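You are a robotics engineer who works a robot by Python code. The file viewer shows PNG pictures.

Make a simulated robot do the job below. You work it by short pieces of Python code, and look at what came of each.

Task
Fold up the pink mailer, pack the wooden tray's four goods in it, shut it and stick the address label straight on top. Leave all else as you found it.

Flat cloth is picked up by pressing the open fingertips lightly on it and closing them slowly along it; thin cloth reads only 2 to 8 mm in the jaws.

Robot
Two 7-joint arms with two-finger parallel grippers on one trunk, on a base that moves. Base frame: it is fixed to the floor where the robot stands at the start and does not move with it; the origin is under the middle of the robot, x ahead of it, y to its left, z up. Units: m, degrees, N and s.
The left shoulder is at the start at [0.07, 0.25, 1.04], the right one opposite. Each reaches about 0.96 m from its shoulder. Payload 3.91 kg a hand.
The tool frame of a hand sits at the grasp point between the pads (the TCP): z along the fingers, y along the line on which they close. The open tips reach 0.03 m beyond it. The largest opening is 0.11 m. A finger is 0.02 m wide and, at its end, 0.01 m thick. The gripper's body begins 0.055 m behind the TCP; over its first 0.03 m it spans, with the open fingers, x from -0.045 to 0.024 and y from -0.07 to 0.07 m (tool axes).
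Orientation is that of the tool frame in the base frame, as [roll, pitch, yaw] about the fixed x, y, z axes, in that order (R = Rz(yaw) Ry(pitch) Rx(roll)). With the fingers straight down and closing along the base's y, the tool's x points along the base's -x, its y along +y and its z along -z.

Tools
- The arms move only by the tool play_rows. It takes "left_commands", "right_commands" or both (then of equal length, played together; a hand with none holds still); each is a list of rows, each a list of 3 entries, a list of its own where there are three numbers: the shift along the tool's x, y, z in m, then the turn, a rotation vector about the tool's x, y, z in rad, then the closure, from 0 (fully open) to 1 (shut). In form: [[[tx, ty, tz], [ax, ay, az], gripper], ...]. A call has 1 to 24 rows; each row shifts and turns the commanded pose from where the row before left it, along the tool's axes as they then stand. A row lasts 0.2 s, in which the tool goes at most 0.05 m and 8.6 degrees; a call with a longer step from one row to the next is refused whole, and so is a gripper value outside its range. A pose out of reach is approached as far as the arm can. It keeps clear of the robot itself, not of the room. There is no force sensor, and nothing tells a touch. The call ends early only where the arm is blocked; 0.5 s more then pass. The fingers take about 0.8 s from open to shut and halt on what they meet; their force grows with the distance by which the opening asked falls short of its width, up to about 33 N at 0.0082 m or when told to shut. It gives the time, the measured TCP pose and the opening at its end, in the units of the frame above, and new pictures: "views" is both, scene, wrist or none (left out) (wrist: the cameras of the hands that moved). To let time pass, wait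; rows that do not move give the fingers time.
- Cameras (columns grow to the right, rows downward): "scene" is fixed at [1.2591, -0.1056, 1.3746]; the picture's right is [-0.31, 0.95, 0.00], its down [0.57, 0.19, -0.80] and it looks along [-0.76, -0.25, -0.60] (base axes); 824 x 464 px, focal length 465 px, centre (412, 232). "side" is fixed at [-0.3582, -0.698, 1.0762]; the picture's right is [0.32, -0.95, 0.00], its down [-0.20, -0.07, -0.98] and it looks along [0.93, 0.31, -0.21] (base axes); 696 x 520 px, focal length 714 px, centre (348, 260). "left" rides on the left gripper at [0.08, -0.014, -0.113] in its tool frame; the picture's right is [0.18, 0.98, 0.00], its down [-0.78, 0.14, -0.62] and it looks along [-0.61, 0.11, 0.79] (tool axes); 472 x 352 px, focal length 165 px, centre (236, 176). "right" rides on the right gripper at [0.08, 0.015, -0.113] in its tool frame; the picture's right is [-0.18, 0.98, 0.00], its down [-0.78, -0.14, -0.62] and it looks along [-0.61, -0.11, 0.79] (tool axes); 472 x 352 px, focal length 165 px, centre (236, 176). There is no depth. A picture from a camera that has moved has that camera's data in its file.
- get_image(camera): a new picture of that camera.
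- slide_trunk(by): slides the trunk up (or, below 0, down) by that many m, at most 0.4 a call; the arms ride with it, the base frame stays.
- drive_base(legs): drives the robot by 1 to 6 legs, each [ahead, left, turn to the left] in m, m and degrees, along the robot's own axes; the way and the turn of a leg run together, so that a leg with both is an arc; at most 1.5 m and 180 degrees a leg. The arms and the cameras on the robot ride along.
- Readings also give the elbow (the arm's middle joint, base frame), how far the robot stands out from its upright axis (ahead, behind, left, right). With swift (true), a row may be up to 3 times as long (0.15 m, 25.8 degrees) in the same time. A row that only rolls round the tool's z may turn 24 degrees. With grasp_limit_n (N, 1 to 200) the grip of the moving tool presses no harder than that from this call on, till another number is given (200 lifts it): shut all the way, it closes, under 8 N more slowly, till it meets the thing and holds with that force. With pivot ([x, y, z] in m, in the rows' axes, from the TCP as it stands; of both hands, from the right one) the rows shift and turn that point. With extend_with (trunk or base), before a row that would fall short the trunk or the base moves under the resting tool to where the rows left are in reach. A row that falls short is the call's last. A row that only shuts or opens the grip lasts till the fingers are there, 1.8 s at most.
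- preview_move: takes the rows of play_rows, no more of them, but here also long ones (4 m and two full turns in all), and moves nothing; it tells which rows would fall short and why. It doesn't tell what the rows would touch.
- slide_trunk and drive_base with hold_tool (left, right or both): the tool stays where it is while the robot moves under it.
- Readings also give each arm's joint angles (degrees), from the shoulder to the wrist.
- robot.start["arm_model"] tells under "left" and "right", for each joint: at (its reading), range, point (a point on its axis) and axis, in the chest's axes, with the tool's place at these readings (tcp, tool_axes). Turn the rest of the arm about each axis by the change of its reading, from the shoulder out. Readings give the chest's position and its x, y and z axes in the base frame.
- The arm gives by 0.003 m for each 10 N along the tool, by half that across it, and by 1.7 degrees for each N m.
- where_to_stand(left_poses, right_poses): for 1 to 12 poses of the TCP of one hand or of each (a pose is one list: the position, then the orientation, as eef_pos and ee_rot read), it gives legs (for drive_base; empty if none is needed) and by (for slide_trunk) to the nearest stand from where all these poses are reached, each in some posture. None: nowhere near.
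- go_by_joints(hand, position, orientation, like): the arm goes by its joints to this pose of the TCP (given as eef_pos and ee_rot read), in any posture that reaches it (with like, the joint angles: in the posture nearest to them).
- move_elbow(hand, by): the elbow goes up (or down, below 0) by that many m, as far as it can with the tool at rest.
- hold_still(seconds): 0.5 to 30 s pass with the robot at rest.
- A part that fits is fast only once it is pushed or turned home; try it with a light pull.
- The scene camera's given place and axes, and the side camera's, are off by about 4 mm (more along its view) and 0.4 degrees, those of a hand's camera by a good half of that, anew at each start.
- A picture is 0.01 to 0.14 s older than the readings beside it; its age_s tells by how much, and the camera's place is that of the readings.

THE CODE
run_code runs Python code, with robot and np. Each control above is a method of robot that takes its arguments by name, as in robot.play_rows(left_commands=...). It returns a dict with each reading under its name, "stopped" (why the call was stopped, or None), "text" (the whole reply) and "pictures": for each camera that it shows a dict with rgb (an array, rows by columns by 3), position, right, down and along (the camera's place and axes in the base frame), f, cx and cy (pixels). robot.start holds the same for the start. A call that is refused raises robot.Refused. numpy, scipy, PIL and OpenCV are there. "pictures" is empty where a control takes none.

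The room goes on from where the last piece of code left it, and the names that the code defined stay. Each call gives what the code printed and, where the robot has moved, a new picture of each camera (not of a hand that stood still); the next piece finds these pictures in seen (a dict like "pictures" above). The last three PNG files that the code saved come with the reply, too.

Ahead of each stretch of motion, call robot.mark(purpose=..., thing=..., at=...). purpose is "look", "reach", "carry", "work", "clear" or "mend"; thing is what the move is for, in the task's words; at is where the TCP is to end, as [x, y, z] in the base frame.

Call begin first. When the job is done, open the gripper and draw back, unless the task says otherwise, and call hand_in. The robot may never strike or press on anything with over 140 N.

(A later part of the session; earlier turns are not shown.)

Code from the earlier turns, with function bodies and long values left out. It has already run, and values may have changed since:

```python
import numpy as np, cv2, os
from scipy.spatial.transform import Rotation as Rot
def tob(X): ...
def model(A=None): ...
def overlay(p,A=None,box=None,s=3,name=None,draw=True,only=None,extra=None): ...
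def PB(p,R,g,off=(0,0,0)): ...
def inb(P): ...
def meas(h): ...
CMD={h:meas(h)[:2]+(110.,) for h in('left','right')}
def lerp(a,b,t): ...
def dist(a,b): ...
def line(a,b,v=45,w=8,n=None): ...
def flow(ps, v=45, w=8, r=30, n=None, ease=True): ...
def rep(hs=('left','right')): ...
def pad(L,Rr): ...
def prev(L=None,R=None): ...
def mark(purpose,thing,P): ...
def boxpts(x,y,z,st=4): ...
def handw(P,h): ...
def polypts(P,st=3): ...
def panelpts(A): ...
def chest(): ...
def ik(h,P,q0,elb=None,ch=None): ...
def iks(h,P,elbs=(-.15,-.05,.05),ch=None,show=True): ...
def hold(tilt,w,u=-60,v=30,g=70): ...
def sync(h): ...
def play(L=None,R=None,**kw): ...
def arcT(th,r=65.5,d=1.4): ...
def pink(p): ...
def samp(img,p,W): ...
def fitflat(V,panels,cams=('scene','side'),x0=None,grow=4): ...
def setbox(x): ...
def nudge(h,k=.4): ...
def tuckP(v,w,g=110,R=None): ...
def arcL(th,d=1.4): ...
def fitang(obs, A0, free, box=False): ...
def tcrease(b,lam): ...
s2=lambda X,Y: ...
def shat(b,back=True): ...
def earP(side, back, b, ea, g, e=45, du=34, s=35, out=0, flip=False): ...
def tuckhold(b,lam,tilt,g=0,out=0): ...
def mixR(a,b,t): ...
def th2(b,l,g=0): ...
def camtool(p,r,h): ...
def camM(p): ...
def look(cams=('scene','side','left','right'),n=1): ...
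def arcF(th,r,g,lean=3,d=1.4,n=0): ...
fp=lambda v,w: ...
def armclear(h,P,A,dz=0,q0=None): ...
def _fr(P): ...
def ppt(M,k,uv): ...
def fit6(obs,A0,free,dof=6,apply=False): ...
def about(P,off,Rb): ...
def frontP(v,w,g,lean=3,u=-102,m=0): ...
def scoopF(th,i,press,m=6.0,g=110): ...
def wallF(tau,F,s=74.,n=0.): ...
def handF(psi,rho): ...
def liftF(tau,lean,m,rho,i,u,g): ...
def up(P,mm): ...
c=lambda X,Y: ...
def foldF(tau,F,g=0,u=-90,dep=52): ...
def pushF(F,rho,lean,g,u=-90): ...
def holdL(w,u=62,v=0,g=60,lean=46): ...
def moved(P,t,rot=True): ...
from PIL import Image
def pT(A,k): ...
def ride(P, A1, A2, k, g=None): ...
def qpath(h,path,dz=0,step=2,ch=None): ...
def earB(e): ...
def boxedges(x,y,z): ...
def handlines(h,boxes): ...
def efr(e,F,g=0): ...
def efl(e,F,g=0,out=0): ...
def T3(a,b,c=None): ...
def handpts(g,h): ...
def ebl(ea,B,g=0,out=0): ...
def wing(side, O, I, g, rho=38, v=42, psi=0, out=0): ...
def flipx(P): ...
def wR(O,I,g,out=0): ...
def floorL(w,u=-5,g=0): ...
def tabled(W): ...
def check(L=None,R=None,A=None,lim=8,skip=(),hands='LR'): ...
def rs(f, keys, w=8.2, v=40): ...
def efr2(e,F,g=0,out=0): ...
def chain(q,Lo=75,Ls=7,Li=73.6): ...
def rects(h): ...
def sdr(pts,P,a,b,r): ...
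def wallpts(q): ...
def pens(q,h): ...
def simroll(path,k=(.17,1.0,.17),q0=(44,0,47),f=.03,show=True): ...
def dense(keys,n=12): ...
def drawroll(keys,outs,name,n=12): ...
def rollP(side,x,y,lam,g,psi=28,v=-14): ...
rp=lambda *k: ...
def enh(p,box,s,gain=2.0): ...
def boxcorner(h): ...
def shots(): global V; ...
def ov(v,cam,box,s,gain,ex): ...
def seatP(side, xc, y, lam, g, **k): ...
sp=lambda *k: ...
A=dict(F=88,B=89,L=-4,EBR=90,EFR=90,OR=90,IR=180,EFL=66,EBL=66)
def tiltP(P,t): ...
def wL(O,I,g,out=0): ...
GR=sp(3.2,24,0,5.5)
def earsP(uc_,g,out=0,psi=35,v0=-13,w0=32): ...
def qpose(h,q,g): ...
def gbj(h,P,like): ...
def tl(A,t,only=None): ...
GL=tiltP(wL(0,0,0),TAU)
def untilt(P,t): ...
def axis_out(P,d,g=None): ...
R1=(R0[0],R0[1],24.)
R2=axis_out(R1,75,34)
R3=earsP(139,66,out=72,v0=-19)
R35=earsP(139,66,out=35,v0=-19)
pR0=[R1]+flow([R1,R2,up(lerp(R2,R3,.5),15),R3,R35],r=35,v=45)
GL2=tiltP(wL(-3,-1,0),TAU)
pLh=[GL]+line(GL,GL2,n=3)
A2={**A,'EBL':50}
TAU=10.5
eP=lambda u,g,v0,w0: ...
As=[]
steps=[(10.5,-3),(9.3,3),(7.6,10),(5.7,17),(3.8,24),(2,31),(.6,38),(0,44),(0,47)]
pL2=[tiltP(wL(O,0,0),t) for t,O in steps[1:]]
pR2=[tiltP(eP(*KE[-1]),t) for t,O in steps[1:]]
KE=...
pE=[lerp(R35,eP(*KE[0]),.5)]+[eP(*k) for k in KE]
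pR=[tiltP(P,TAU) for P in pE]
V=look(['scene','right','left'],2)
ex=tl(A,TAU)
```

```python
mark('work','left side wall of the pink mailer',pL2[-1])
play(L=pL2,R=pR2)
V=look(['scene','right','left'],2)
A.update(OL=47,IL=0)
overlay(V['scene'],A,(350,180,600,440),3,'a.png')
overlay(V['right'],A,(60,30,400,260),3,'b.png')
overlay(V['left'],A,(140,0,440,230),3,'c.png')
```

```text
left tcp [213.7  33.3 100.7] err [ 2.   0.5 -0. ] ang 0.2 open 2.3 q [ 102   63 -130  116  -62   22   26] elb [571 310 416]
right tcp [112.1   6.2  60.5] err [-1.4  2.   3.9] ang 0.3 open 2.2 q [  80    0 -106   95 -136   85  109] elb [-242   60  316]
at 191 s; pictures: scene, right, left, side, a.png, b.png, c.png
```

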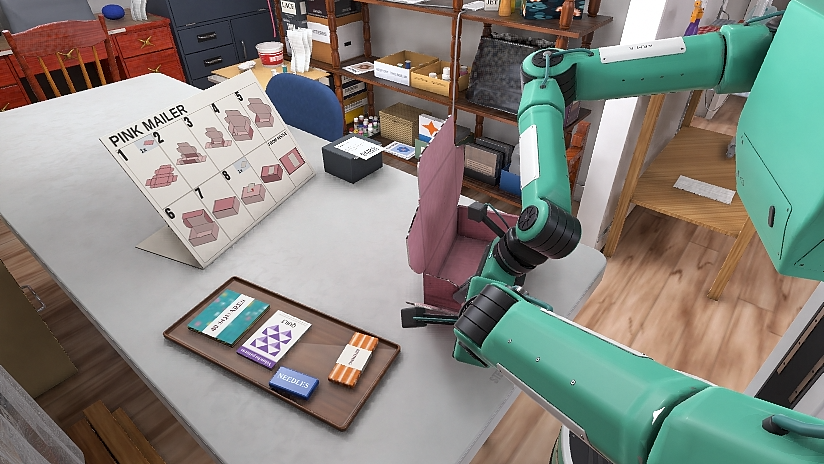

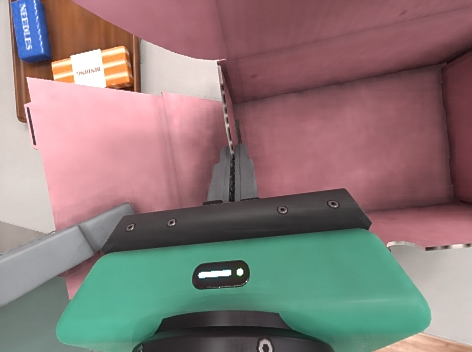

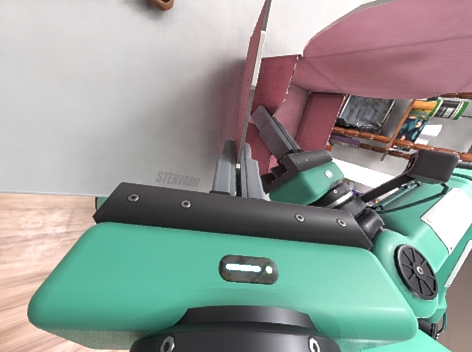

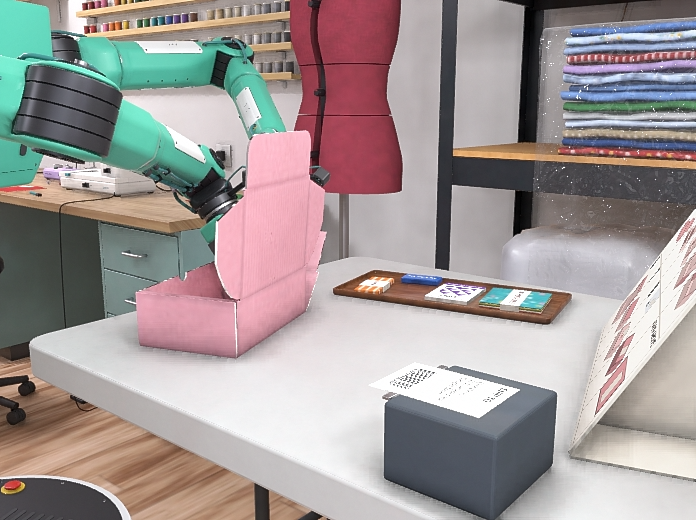

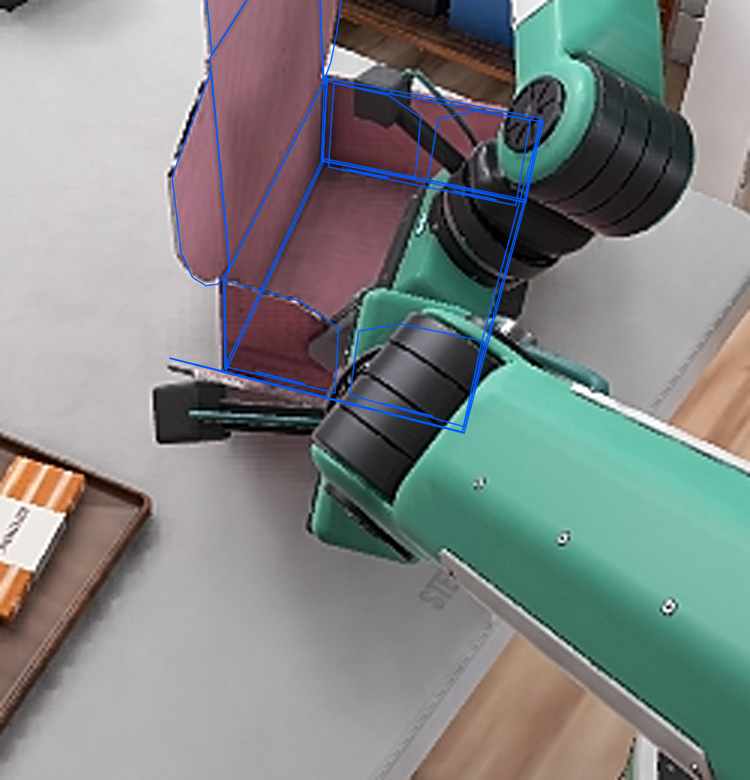

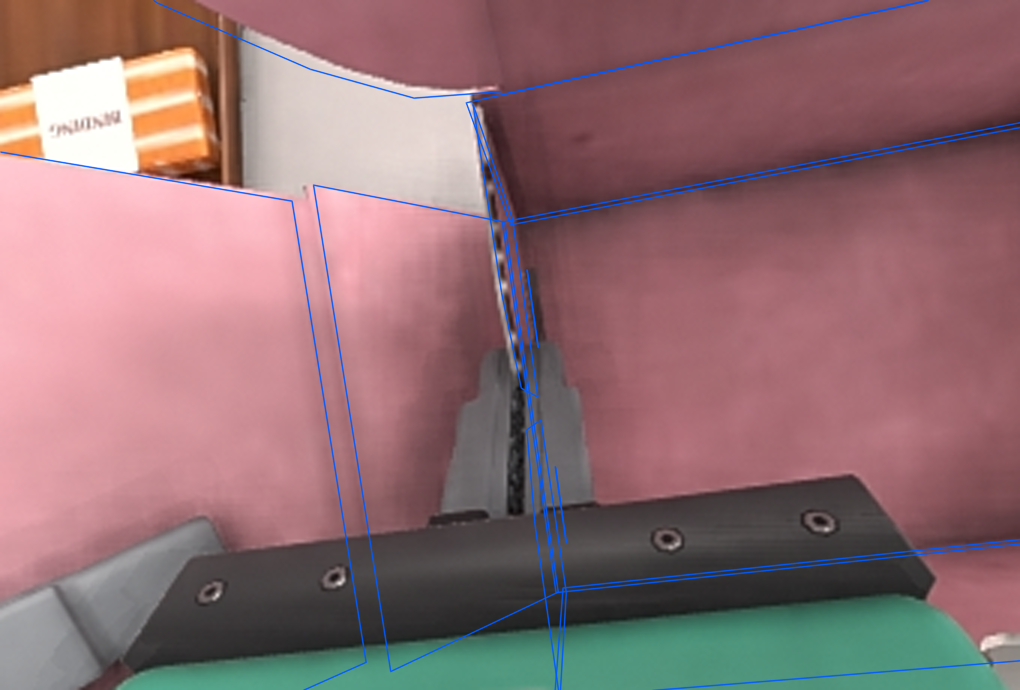

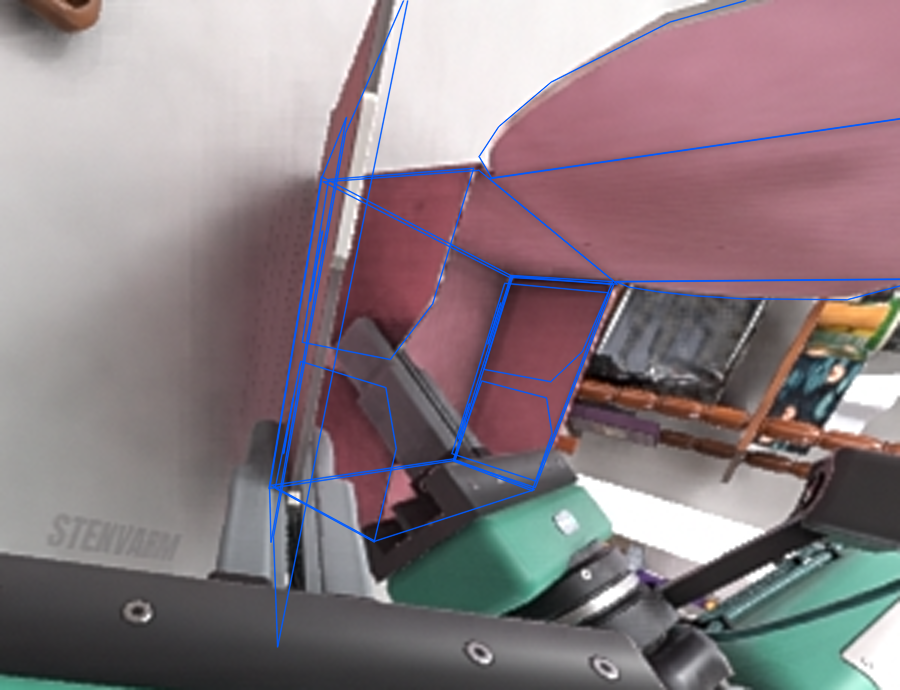

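```python
E1=eP(113.5,14,-13,32)
E2=axis_out(eP(111,18,-13,32),72)
GRo=axis_out(GR,72,34)
pRb=[E1]+flow([E1,E2,up(lerp(E2,GRo,.5),12),GRo,axis_out(GR,0,22)],r=35,v=45)+[GR]
print(len(pRb),GR[2])
check(L=[CMD['left']]*len(pRb),R=pRb,A=A,lim=8,hands='R')
ks=[(O,0) for O in (54,61,68,75,82,88)]+[(90,I) for I in (5,12,19,26,33,40,47,54,61)]
pL3=[wL(O,I,0) for O,I in ks]
for (O,I),P in zip(ks,pL3):
    print(O,I,end=' ');check(L=[P],R=[GR],A={**A,'OL':O,'IL':I},lim=25,hands='L',skip=('IL','OL'))
qpath('left',pL3,step=1)
prev(L=pL3)
print(robot.start['arm_model']['left'])
```

```text
11 5.5
clear: {'L-R': (20.5, 0), 'R.f+/EFL': (7.0, 0), 'R.f+/EBL': (7.0, 0), 'R.f-/EFL': (6.9, 1), 'R.f-/EBL': (6.9, 1), 'R.box/F': (6.9, 0), 'R.box/EFL': (7.4, 0), 'R.f+/OR': (0.5, 10), 'R.f-/IR': (1.1, 10), 'R.f+/EFR': (3.4, 10), 'R.f+/EBR': (2.6, 10), 'R.f+/IR': (6.6, 10), 'R.f-/EFR': (3.7, 10), 'R.f-/EBR': (3.0, 10), 'R.f-/OR': (6.0, 10)}
54 0 clear: {'L-R': (230.2, 0)}
61 0 clear: {'L-R': (218.5, 0)}
68 0 clear: {'L-R': (197.0, 0)}
75 0 clear: {'L-R': (173.2, 0)}
82 0 clear: {'L-R': (149.5, 0)}
88 0 clear: {'L-R': (129.7, 0)}
90 5 clear: {'L-R': (109.5, 0)}
90 12 clear: {'L-R': (83.8, 0)}
90 19 clear: {'L-R': (54.3, 0)}
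90 26 clear: {'L-R': (23.5, 0)}
90 33 clear: {'L-R': (1.7, 0)}
90 40 clear: {'L-R': (1.6, 0)}
90 47 clear: {'L-R': (2.3, 0)}
90 54 clear: {'L-R': (0.3, 0)}
90 61 clear: {'L-R': (1.2, 0), 'L.body/F': (13.1, 0)}
0 [ 101   61 -125  118  -82   28   48] err 0.0 [566 296 416]
1 [ 100   58 -120  120  -94   37   61] err 0.0 [557 279 416]
2 [  98   54 -115  121 -101   46   69] err 0.0 [542 257 416]
3 [  97   50 -112  122 -105   55   75] err 0.0 [523 231 416]
4 [  97   44 -110  122 -107   64   79] err 0.0 [498 203 416]
5 [  96   40 -108  121 -108   71   82] err 0.0 [473 180 416]
6 [  96   35 -108  119 -109   78   84] err 0.0 [445 158 416]
7 [  95   30 -108  118 -109   85   85] err 0.0 [418 140 416]
8 [  95   25 -109  115 -109   91   86] err 0.0 [389 124 416]
9 [  95   20 -110  113 -108   97   87] err 0.0 [358 111 416]
10 [  95   16 -112  110 -108  102   87] err 0.0 [328 101 416]
11 [  95   11 -115  107 -107  106   87] err 0.0 [296  93 416]
12 [  95    6 -118  104 -105  109   87] err 0.0 [265  87 416]
13 [  95    2 -122  100 -103  112   87] err 0.0 [232  84 416]
14 [  96   -3 -126   96 -101  114   86] err 0.0 [199  84 416]
preview: left hand would fall short: row 3, 4, 5, 6, 7, 8, 9, 10, 11, 12, 13, 14, 15 (row 3: the arm would meet the other arm; short by 0.009 m and 4.0 degrees; the last pose is in reach with the trunk moved by -0.25 m; with extend_with the robot looks for a place from which the rows are in reach)
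{'at': [100.62, 8.91, -72.81, 93.15, -78.05, 107.86, -92.3], 'range': [[-66.0, 170.0], [-23.0, 147.0], [-147.0, 147.0], [2.0, 144.0], [-164.0, 164.0], [-115.0, 115.0], [-172.0, 172.0]], 'point': [[0.0664, 0.1759, 0.0003], [0.0664, 0.2515, 0.0002], [0.1829, 0.2701, 0.0224], [0.4564, 0.2947, 0.0807], [0.4802, 0.1842, 0.1213], [0.4893, -0.0549, 0.199], [0.4896, -0.055, 0.144]], 'axis': [[0.0, -1.0, 0.0015], [-0.1877, 0.0014, 0.9822], [-0.9704, -0.1551, -0.1852], [0.2243, -0.2934, -0.9293], [-0.0363, 0.9504, -0.3088], [0.9992, 0.04, 0.0057], [-0.0058, 0.0019, 1.0]], 'slides': [False, False, False, False, False, False, False], 'tcp': [0.4904, -0.0553, 0.009], 'tool_axes': [[-1.0, 0.0, -0.0058], [0.0, 1.0, -0.0019], [0.0058, -0.0019, -1.0]]}
at 191 s; pictures: scene, side
```

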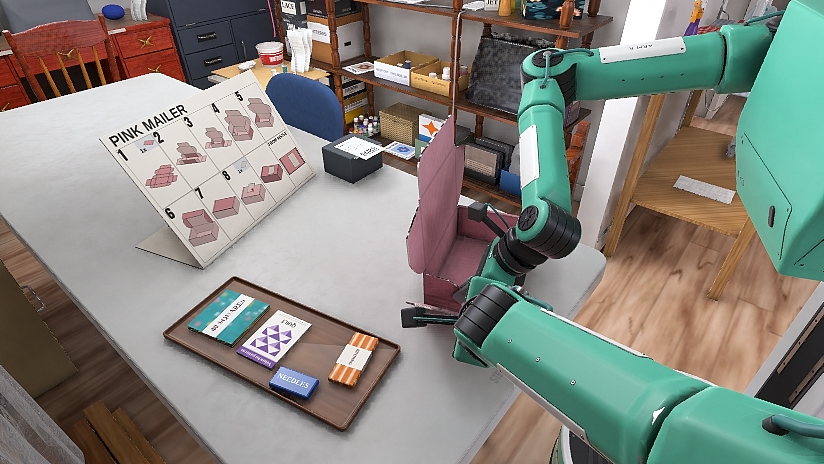

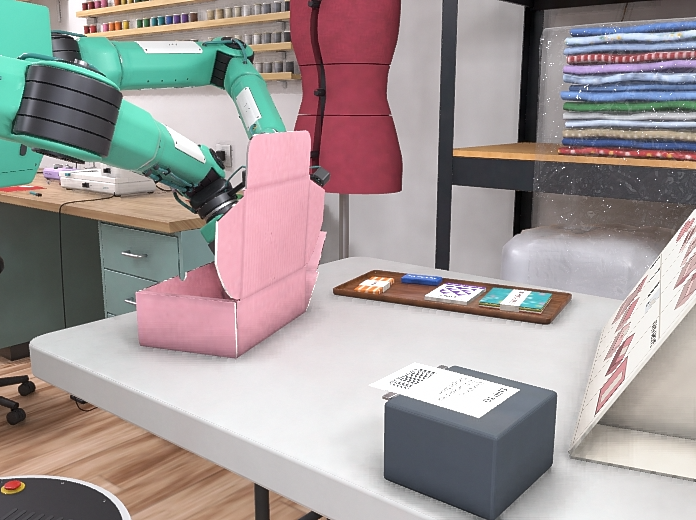

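```python
K2=[(-130,66,38,70),(-90,68,38,70),(-55,68,38,70),(-25,62,38,70),(-3,54,36,68),(-2.5,53,29,63),(-2,52,22,58.5),(-2,50,15,55),(-2,48,8,51.5),(-2,44,2,46),(-2,39,0,40),(-2,30,0,26)]
D=dense(K2)
outs=[simroll(D,q0=(43,0,47)),simroll(D,q0=(43,0,25)),simroll(D,q0=(43,0,5),k=(.17,1,1))]
drawroll(K2,outs,'a.png')
for i in range(len(K2)): print(K2[i],[ (np.round(o[i*12][0]).astype(int).tolist(),round(float(o[i*12][1].max()),1)) for o in outs])
```

```text
(-130, 66, 38, 70) [([43, 0, 47], 0.0), ([43, 0, 25], 0.2), ([43, 0, 5], 0.0)]
(-90, 68, 38, 70) [([59, 1, 50], 0.7), ([43, 0, 25], 0.0), ([43, 0, 5], 0.0)]
(-55, 68, 38, 70) [([71, 3, 59], 1.3), ([51, -1, 17], 2.3), ([51, 0, 5], 1.1)]
(-25, 62, 38, 70) [([80, 4, 67], 1.9), ([64, -9, 18], 85.5), ([66, -3, 6], 89.6)]
(-3, 54, 36, 68) [([88, 5, 75], 1.4), ([39, 8, 69], 40.7), ([112, -40, -35], 18.3)]
(-2.5, 53, 29, 63) [([89, 7, 84], 2.8), ([42, 7, 71], 40.7), ([115, -41, -36], 18.5)]
(-2, 52, 22, 58.5) [([89, 8, 92], 3.4), ([45, 7, 71], 40.7), ([118, -42, -37], 16.0)]
(-2, 50, 15, 55) [([89, 10, 101], 3.8), ([45, 8, 73], 40.8), ([121, -42, -38], 18.0)]
(-2, 48, 8, 51.5) [([89, 11, 109], 5.3), ([49, 10, 74], 40.8), ([124, -43, -38], 20.8)]
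(-2, 44, 2, 46) [([88, 12, 118], 6.1), ([48, 10, 79], 40.8), ([126, -44, -39], 32.0)]
(-2, 39, 0, 40) [([89, 13, 127], 6.3), ([46, 10, 83], 40.8), ([122, -43, -41], 45.4)]
(-2, 30, 0, 26) [([89, 21, 135], 9.2), ([45, 1, 33], 0.0), ([51, -1, 4], 0.0)]
at 191 s; pictures: a.png
```

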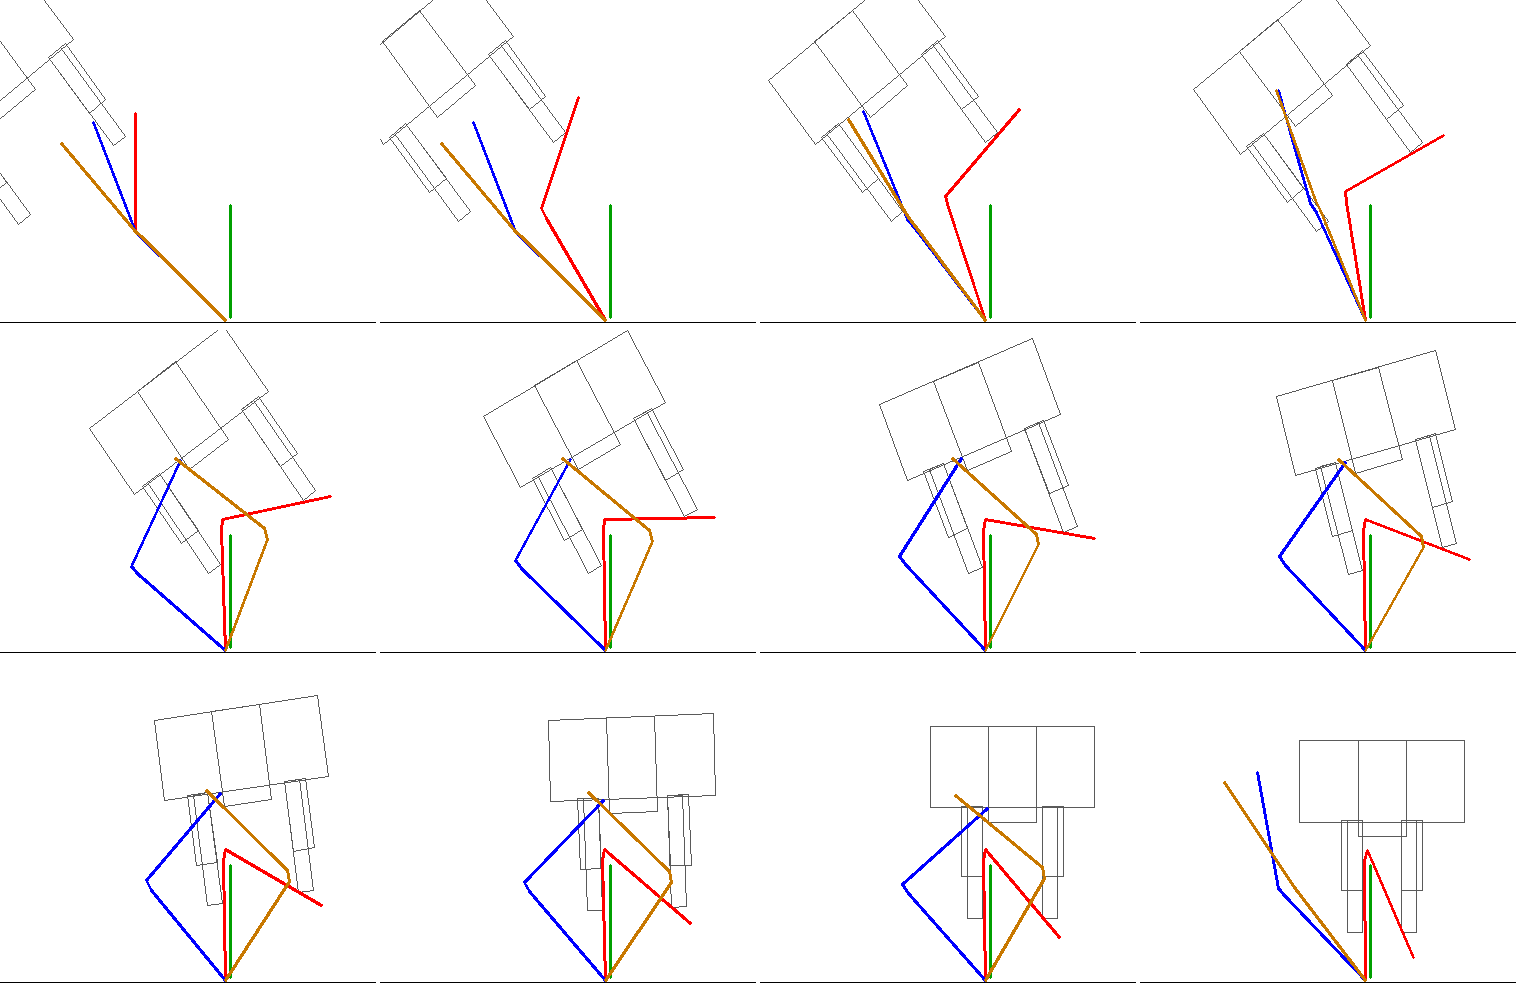

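```python
for O,I in [(90,0),(90,10),(85,20),(78,30),(70,42),(62,54),(55,65),(50,72),(45,80),(45,85),(45,90),(42,95),(45,100)]:
    print(O,I,end=' ');check(L=[wL(O,I,0)],R=[GR],A={**A,'OL':O,'IL':I},lim=25,hands='L',skip=('IL','OL'))
ks=[(O,0) for O in (54,61,68,75,82,88)]+[(91,3),(88,12),(78,28),(66,45),(55,62),(47,75),(44,84)]
pL3=[wL(O,I,0) for O,I in ks]
qpath('left',pL3,step=2)
print([np.round(dist(a,b),0).tolist() for a,b in zip([CMD['left']]+pL3,pL3)])
K3=[(-165,48,42,70),(-130,60,40,70),(-90,68,38,70),(-55,68,38,70),(-25,62,38,70),(-3,54,36,68),(-2.5,53,29,63),(-2,52,22,58.5)]
D=dense(K3)
outs=[simroll(D,q0=(43,0,40)),simroll(D,q0=(43,0,28)),simroll(D,q0=(43,33,0),k=(.17,.17,1))]
drawroll(K3,outs,'a.png')
for i in range(len(K3)): print(K3[i],[ (np.round(o[i*12][0]).astype(int).tolist(),round(float(o[i*12][1].max()),1)) for o in outs])
```

```text
90 0 clear: {'L-R': (123.0, 0)}
90 10 clear: {'L-R': (91.8, 0)}
85 20 clear: {'L-R': (77.7, 0)}
78 30 clear: {'L-R': (73.3, 0)}
70 42 clear: {'L-R': (63.9, 0)}
62 54 clear: {'L-R': (52.2, 0)}
55 65 clear: {'L-R': (37.5, 0)}
50 72 clear: {'L-R': (30.0, 0)}
45 80 clear: {'L-R': (21.7, 0)}
45 85 clear: {'L-R': (2.9, 0), 'L.f+/EFL': (22.9, 0)}
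45 90 clear: {'L-R': (1.4, 0), 'L.f+/EFL': (17.9, 0), 'L.body/F': (23.4, 0)}
42 95 clear: {'L-R': (1.9, 0), 'L.f+/EFL': (14.4, 0), 'L.body/F': (17.4, 0)}
45 100 clear: {'L-R': (1.0, 0), 'L.f+/EFL': (8.0, 0), 'L.f-/EFL': (20.7, 0), 'L.body/F': (9.0, 0)}
0 [ 101   61 -125  118  -82   28   48] err 0.0 [566 296 416]
2 [  98   54 -115  121 -101   46   69] err 0.0 [542 257 416]
4 [  97   44 -110  122 -107   64   79] err 0.0 [498 203 416]
6 [  96   35 -108  120 -109   77   84] err 0.0 [448 160 416]
8 [  95   29 -109  117 -110   88   85] err 0.0 [416 139 416]
10 [  95   26 -113  115 -111   95   85] err 0.0 [392 126 416]
12 [  95   19 -119  112 -111  101   86] err 0.0 [350 108 416]
[[17.0, 7.0], [17.0, 7.0], [17.0, 7.0], [17.0, 7.0], [17.0, 7.0], [15.0, 6.0], [11.0, 6.0], [3.0, 6.0], [8.0, 6.0], [12.0, 5.0], [12.0, 6.0], [10.0, 5.0], [7.0, 6.0]]
(-165, 48, 42, 70) [([43, 0, 40], 0.0), ([43, 0, 28], 0.0), ([43, 33, 0], 0.0)]
(-130, 60, 40, 70) [([43, 0, 40], 0.0), ([48, 0, 28], 0.3), ([44, 33, 0], 0.3)]
(-90, 68, 38, 70) [([62, 1, 44], 0.9), ([67, 1, 31], 0.9), ([63, 36, 1], 0.7)]
(-55, 68, 38, 70) [([76, 2, 50], 1.3), ([81, 2, 38], 1.4), ([76, 44, 2], 1.2)]
(-25, 62, 38, 70) [([85, 4, 59], 2.0), ([91, 4, 48], 2.4), ([86, 53, 3], 1.5)]
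(-3, 54, 36, 68) [([90, 6, 71], 2.5), ([91, 8, 69], 3.1), ([91, 66, 5], 2.4)]
(-2.5, 53, 29, 63) [([90, 7, 81], 3.2), ([91, 9, 79], 4.0), ([90, 75, 6], 3.2)]
(-2, 52, 22, 58.5) [([90, 9, 90], 3.9), ([91, 11, 88], 5.0), ([90, 85, 8], 3.9)]
at 191 s; pictures: a.png
```

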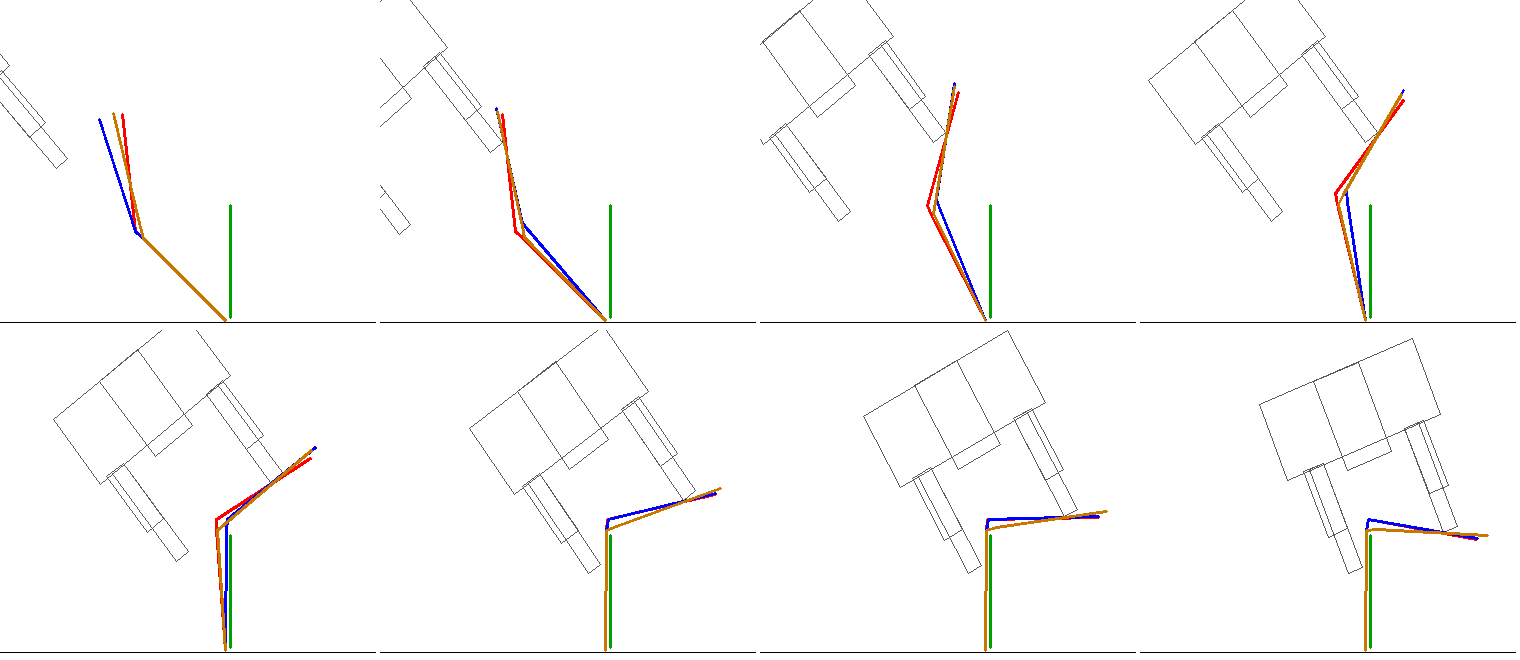

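```python
GRm=axis_out(GR,48,30)
pRb=[E1]+flow([E1,E2,up(lerp(E2,GRo,.5),12),GRo,GRm],r=35,v=45)
mark('reach','right side wall of the pink mailer (to steady it)',GR)
play(R=pRb);rep(['left'])
V=look(['scene','right','left'],2)
overlay(V['scene'],A,(350,180,600,440),3,'a.png')
overlay(V['right'],A,(0,30,400,260),3,'b.png')
overlay(V['left'],A,(140,0,440,230),3,'c.png')
```

```text
right tcp [-115.   17.  106.] err [-1.7  3.2  9.6] ang 0.5 open 30.1 q [  85   34 -105  123 -132   82  100] elb [-474   98  359]
left tcp [212.6  33.5 101. ] err [0.9 0.7 0.3] ang 0.5 open 2.3 q [ 101   63 -129  115  -61   22   26] elb [573 310 417]
at 193 s; pictures: scene, right, side, a.png, b.png, c.png
```

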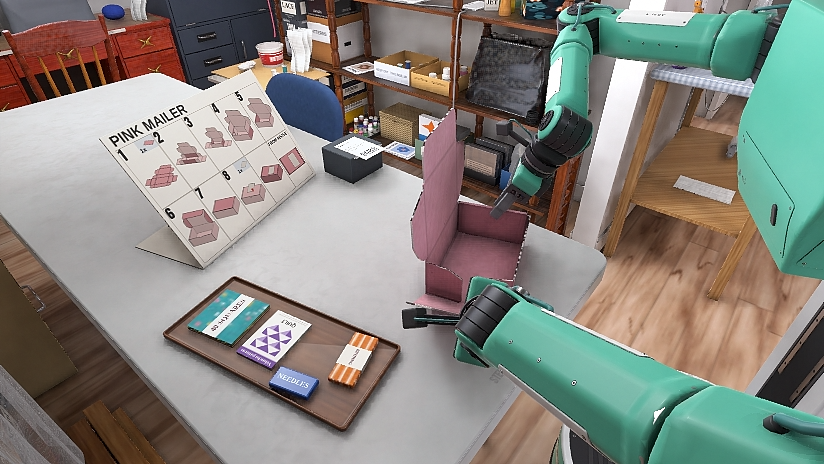

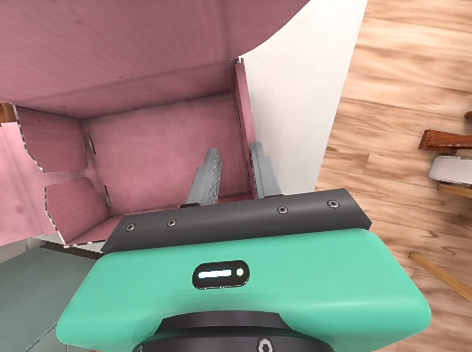

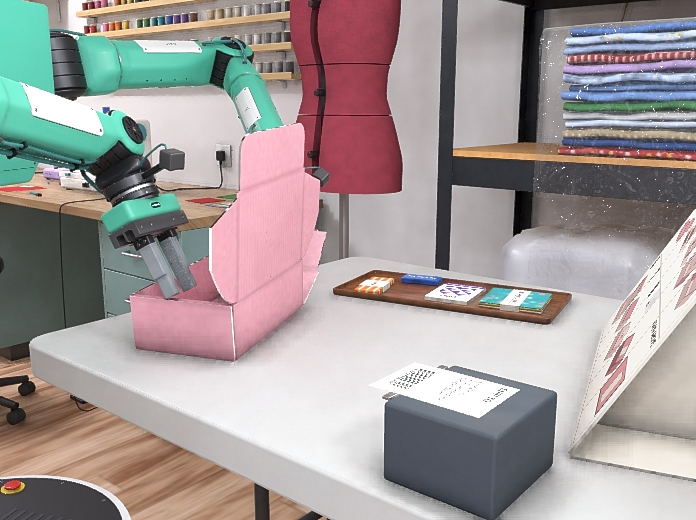

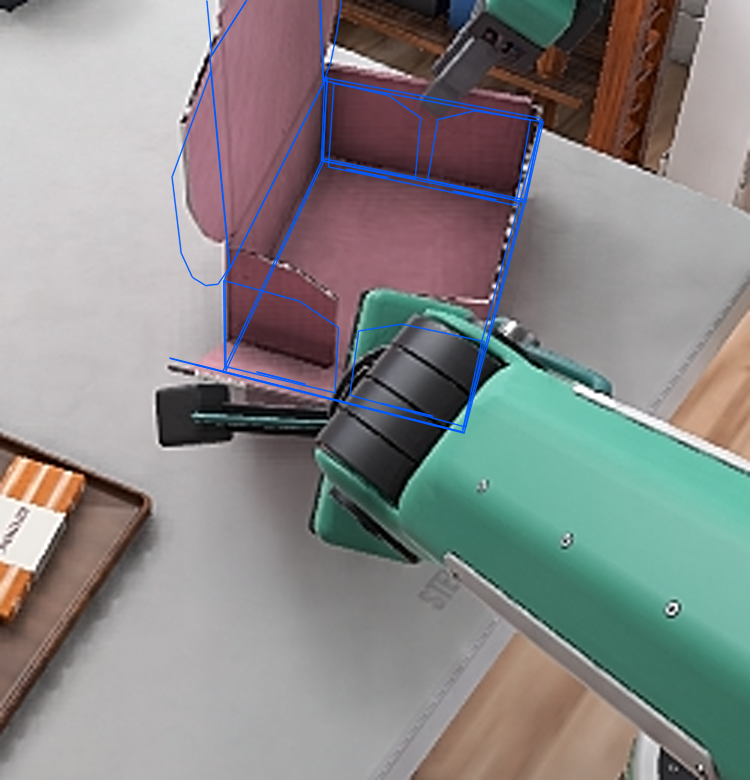

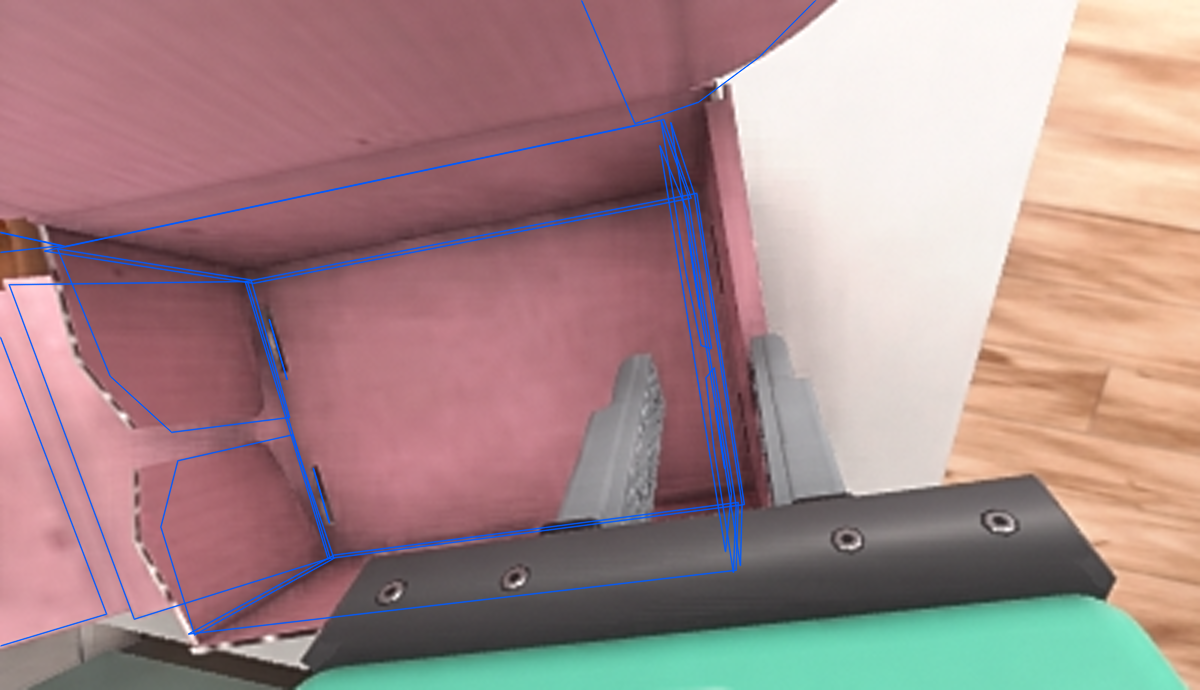

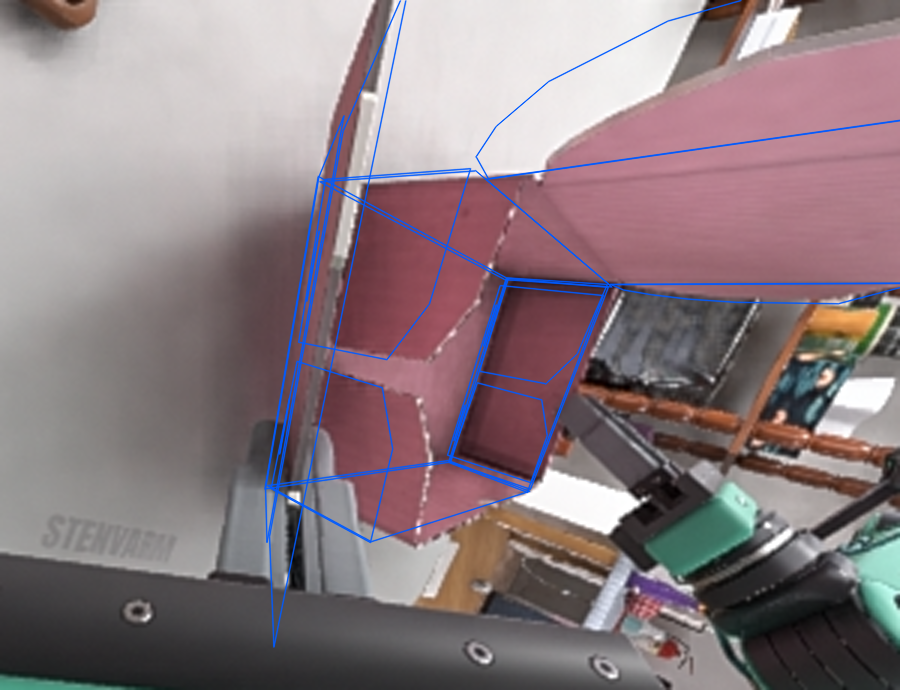

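```python
Image.fromarray(enh(V['right'],(0,90,130,260),7,1.5)).save('a.png')
Image.fromarray(enh(V['left'],(220,40,360,200),7,1.5)).save('b.png')
Image.fromarray(enh(V['scene'],(400,190,540,330),7,1.4)).save('c.png')
```

```text
at 193 s; pictures: a.png, b.png, c.png
```

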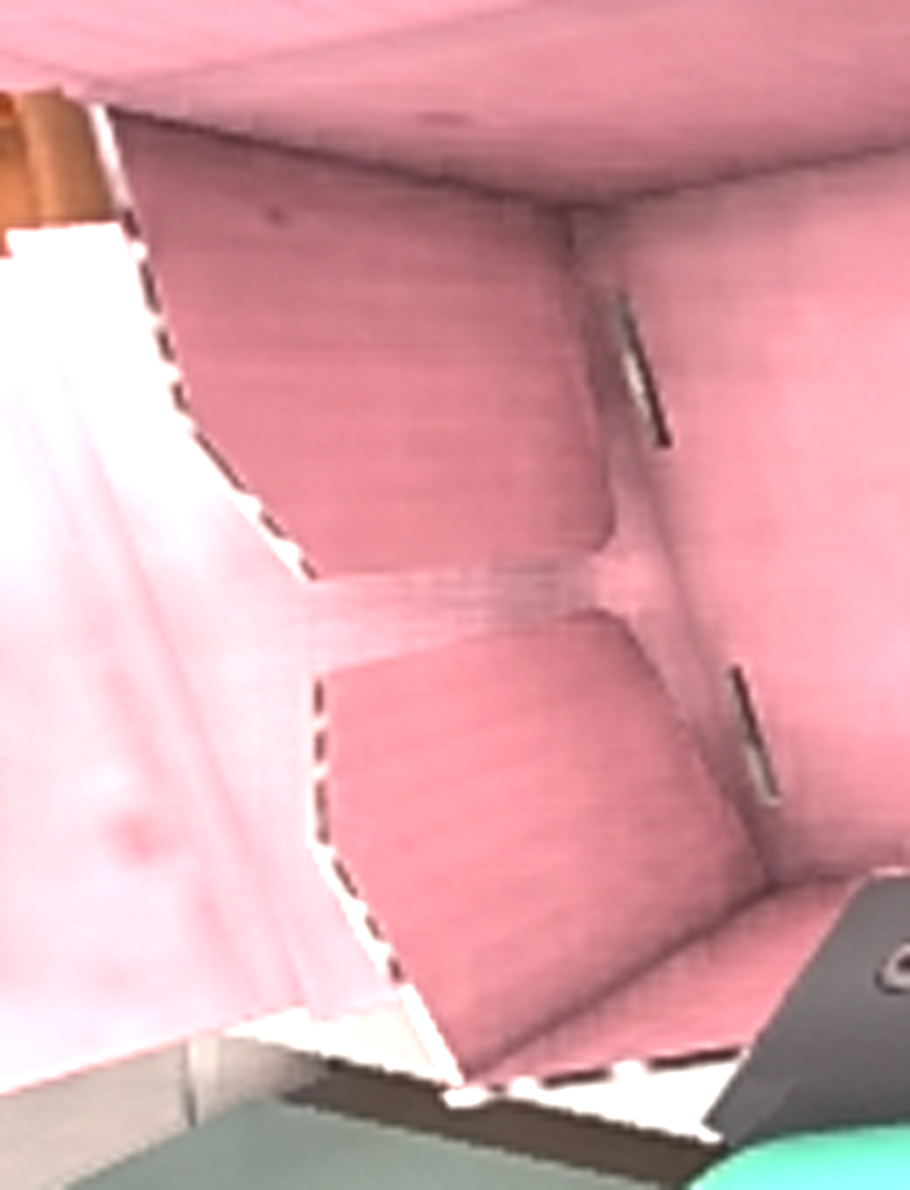

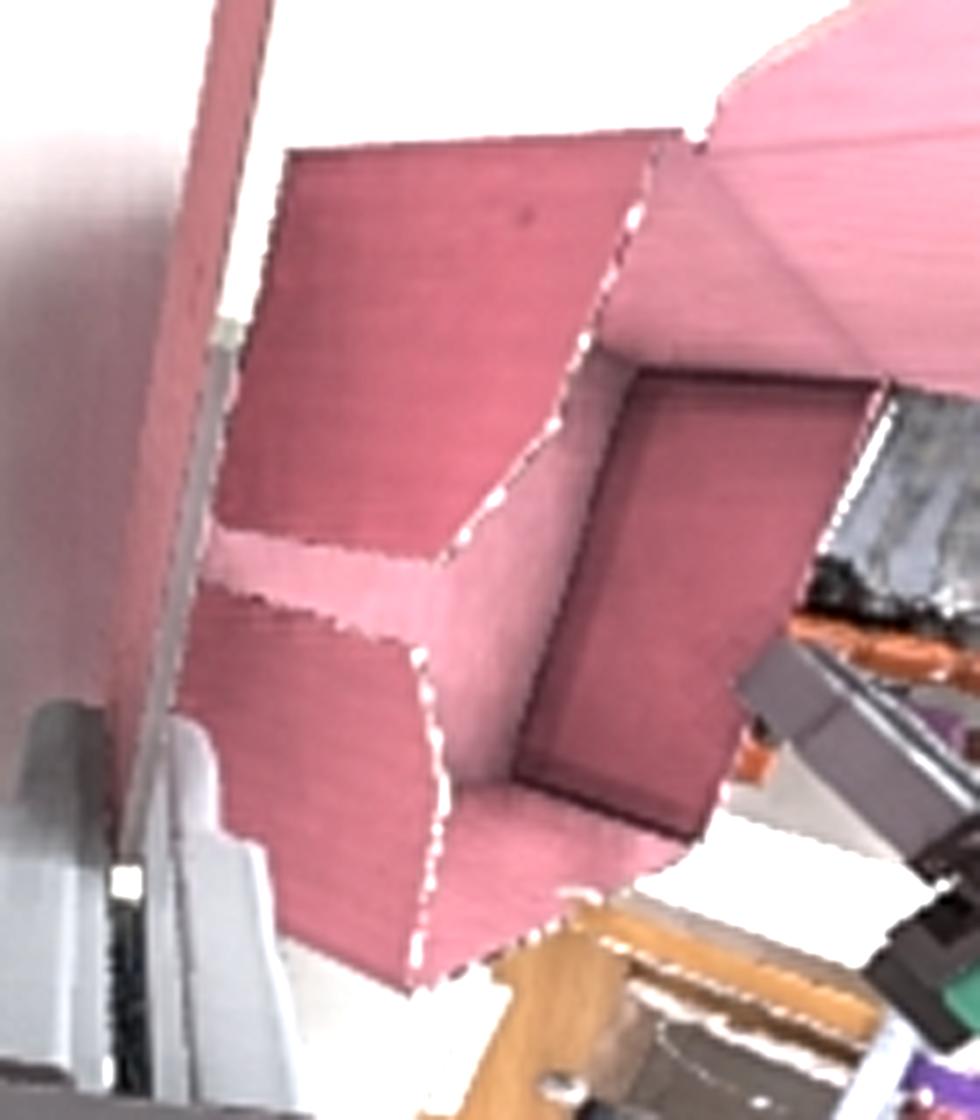

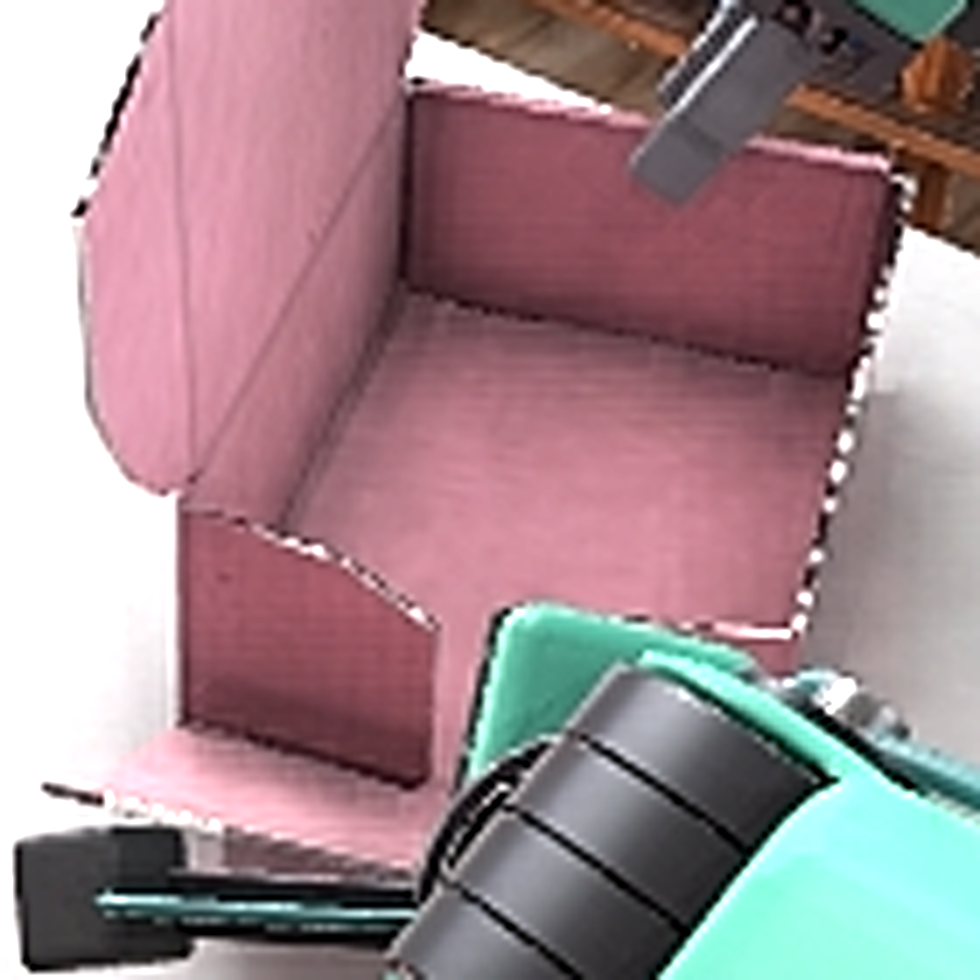

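```python
def px(x,y,box,s): return np.array([box[0]+x/s,box[1]+y/s])
bR=(0,90);bL=(220,40);bS=(400,190)
obs=[(V['right'],px(568,210,bR,7),'base',(112,-73.5)),(V['right'],px(772,885,bR,7),'base',(112,73.5)),
(V['right'],px(105,108,bR,7),'B',(112,-150)),(V['right'],px(460,1090,bR,7),'F',(112,149)),
(V['right'],px(312,578,bR,7),'EBL',(184,-131)),(V['right'],px(320,678,bR,7),'EFL',(184,131)),
(V['right'],px(622,295,bR,7),'base',(109.5,-55)),(V['right'],px(772,803,bR,7),'base',(109.5,55)),
(V['left'],px(440,560,bL,7),'EBL',(184,-131,-2.7)),(V['left'],px(415,652,bL,7),'EFL',(184,131,-2.7)),
(V['left'],px(412,992,bL,7),'F',(114,149,-2.7)),(V['left'],px(638,370,bL,7),'base',(-108,-73.5)),(V['left'],px(513,775,bL,7),'base',(-108,73.5)),
(V['scene'],px(408,290,bS,7),'base',(-108,-73.5)),(V['scene'],px(180,500,bS,7),'B',(114,-150,-2.7)),(V['scene'],px(437,628,bS,7),'EBL',(184,-131,-2.7)),(V['scene'],px(803,635,bS,7),'F',(114,149,-2.7)),(V['scene'],px(912,182,bS,7),'F',(-114,149,-2.7)),
(V['right'],px(718,85,(0,30),3),'B',(-113,-150))]
Af,x=fit6(obs,A,['EFL','EBL','F','B'])
R_=Rot.from_rotvec(np.radians(x[3:6])).as_matrix()
for q in [(-113.3,0,75),(-113.3,0,24),(-117.8,0,-2.7),(116.5,0,-1.2)]: print(q,np.round(R_@q+x[:3],1))
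```

```text
t [-14.6  -3.7   7.4] rot [-0.01 -3.88  0.85] {'EFL': 77.7, 'EBL': 80.5, 'F': 87.1, 'B': 88.3} 
res [ 1.4 -0.2  2.4  0.1 -3.5 -1.4 -0.1  0.2  0.6  0.1  0.2 -0.2 -0.5  0.6  0.4  0.3 -0.5 -0.5 -0.8 -0.2  0.4  1.4 -0.4 -1.3 -1.1  0.7 -1.7 -0.2 -0.4
 -1.6 -0.5  0.4  0.2 -1.1  1.  -1.5 -0.3  0.9]
(-113.3, 0, 75) [-132.7   -5.4   74.5]
(-113.3, 0, 24) [-129.2   -5.4   23.6]
(-117.8, 0, -2.7) [-131.9   -5.4   -3.3]
(116.5, 0, -1.2) [101.7  -2.   14.1]
at 193 s; pictures: none, as the robot has not moved
```

```python
def dispP(P,x):
    p,R,g=inb(P);Q=Rot.from_rotvec(np.radians(x[3:6])).as_matrix();return PB(Q@p+x[:3],Q@R,g)
xd=x.copy()
m=meas('right')
pa=[(up(m,2)[0],CMD['right'][1],30.)]
Ga=dispP(axis_out(GR,64,28),xd)
pRc=pa+flow([pa[0],Ga,dispP(axis_out(GR,0,22),xd)],r=8,v=22)+[dispP(GR,xd)]
print([np.round(tob(P[0])).tolist() for P in pRc])
mark('mend','right side wall of the pink mailer (to steady it)',pRc[-1])
play(R=pRc);rep(['left'])
V=look(['scene','right'],2)
overlay(V['scene'],A,(350,180,600,440),3,'a.png',draw=False)
overlay(V['right'],A,(0,30,400,260),3,'b.png',draw=False)
```

```text
[[-115.0, 17.0, 108.0], [-125.0, 16.0, 109.0], [-135.0, 10.0, 98.0], [-133.0, 0.0, 80.0], [-132.0, -9.0, 62.0], [-131.0, -14.0, 54.0], [-131.0, -14.0, 54.0]]
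right tcp [-132.8  -13.2   54.8] err [-1.7  0.9  1.2] ang 0.3 open 9.3 q [  80   38 -106  118 -138   71   96] elb [-497  114  329]
left tcp [211.6  31.6  99.7] err [-0.1 -1.1 -1. ] ang 0.3 open 2.3 q [ 101   63 -129  116  -61   22   25] elb [568 308 416]
at 195 s; pictures: scene, right, side, a.png, b.png
```

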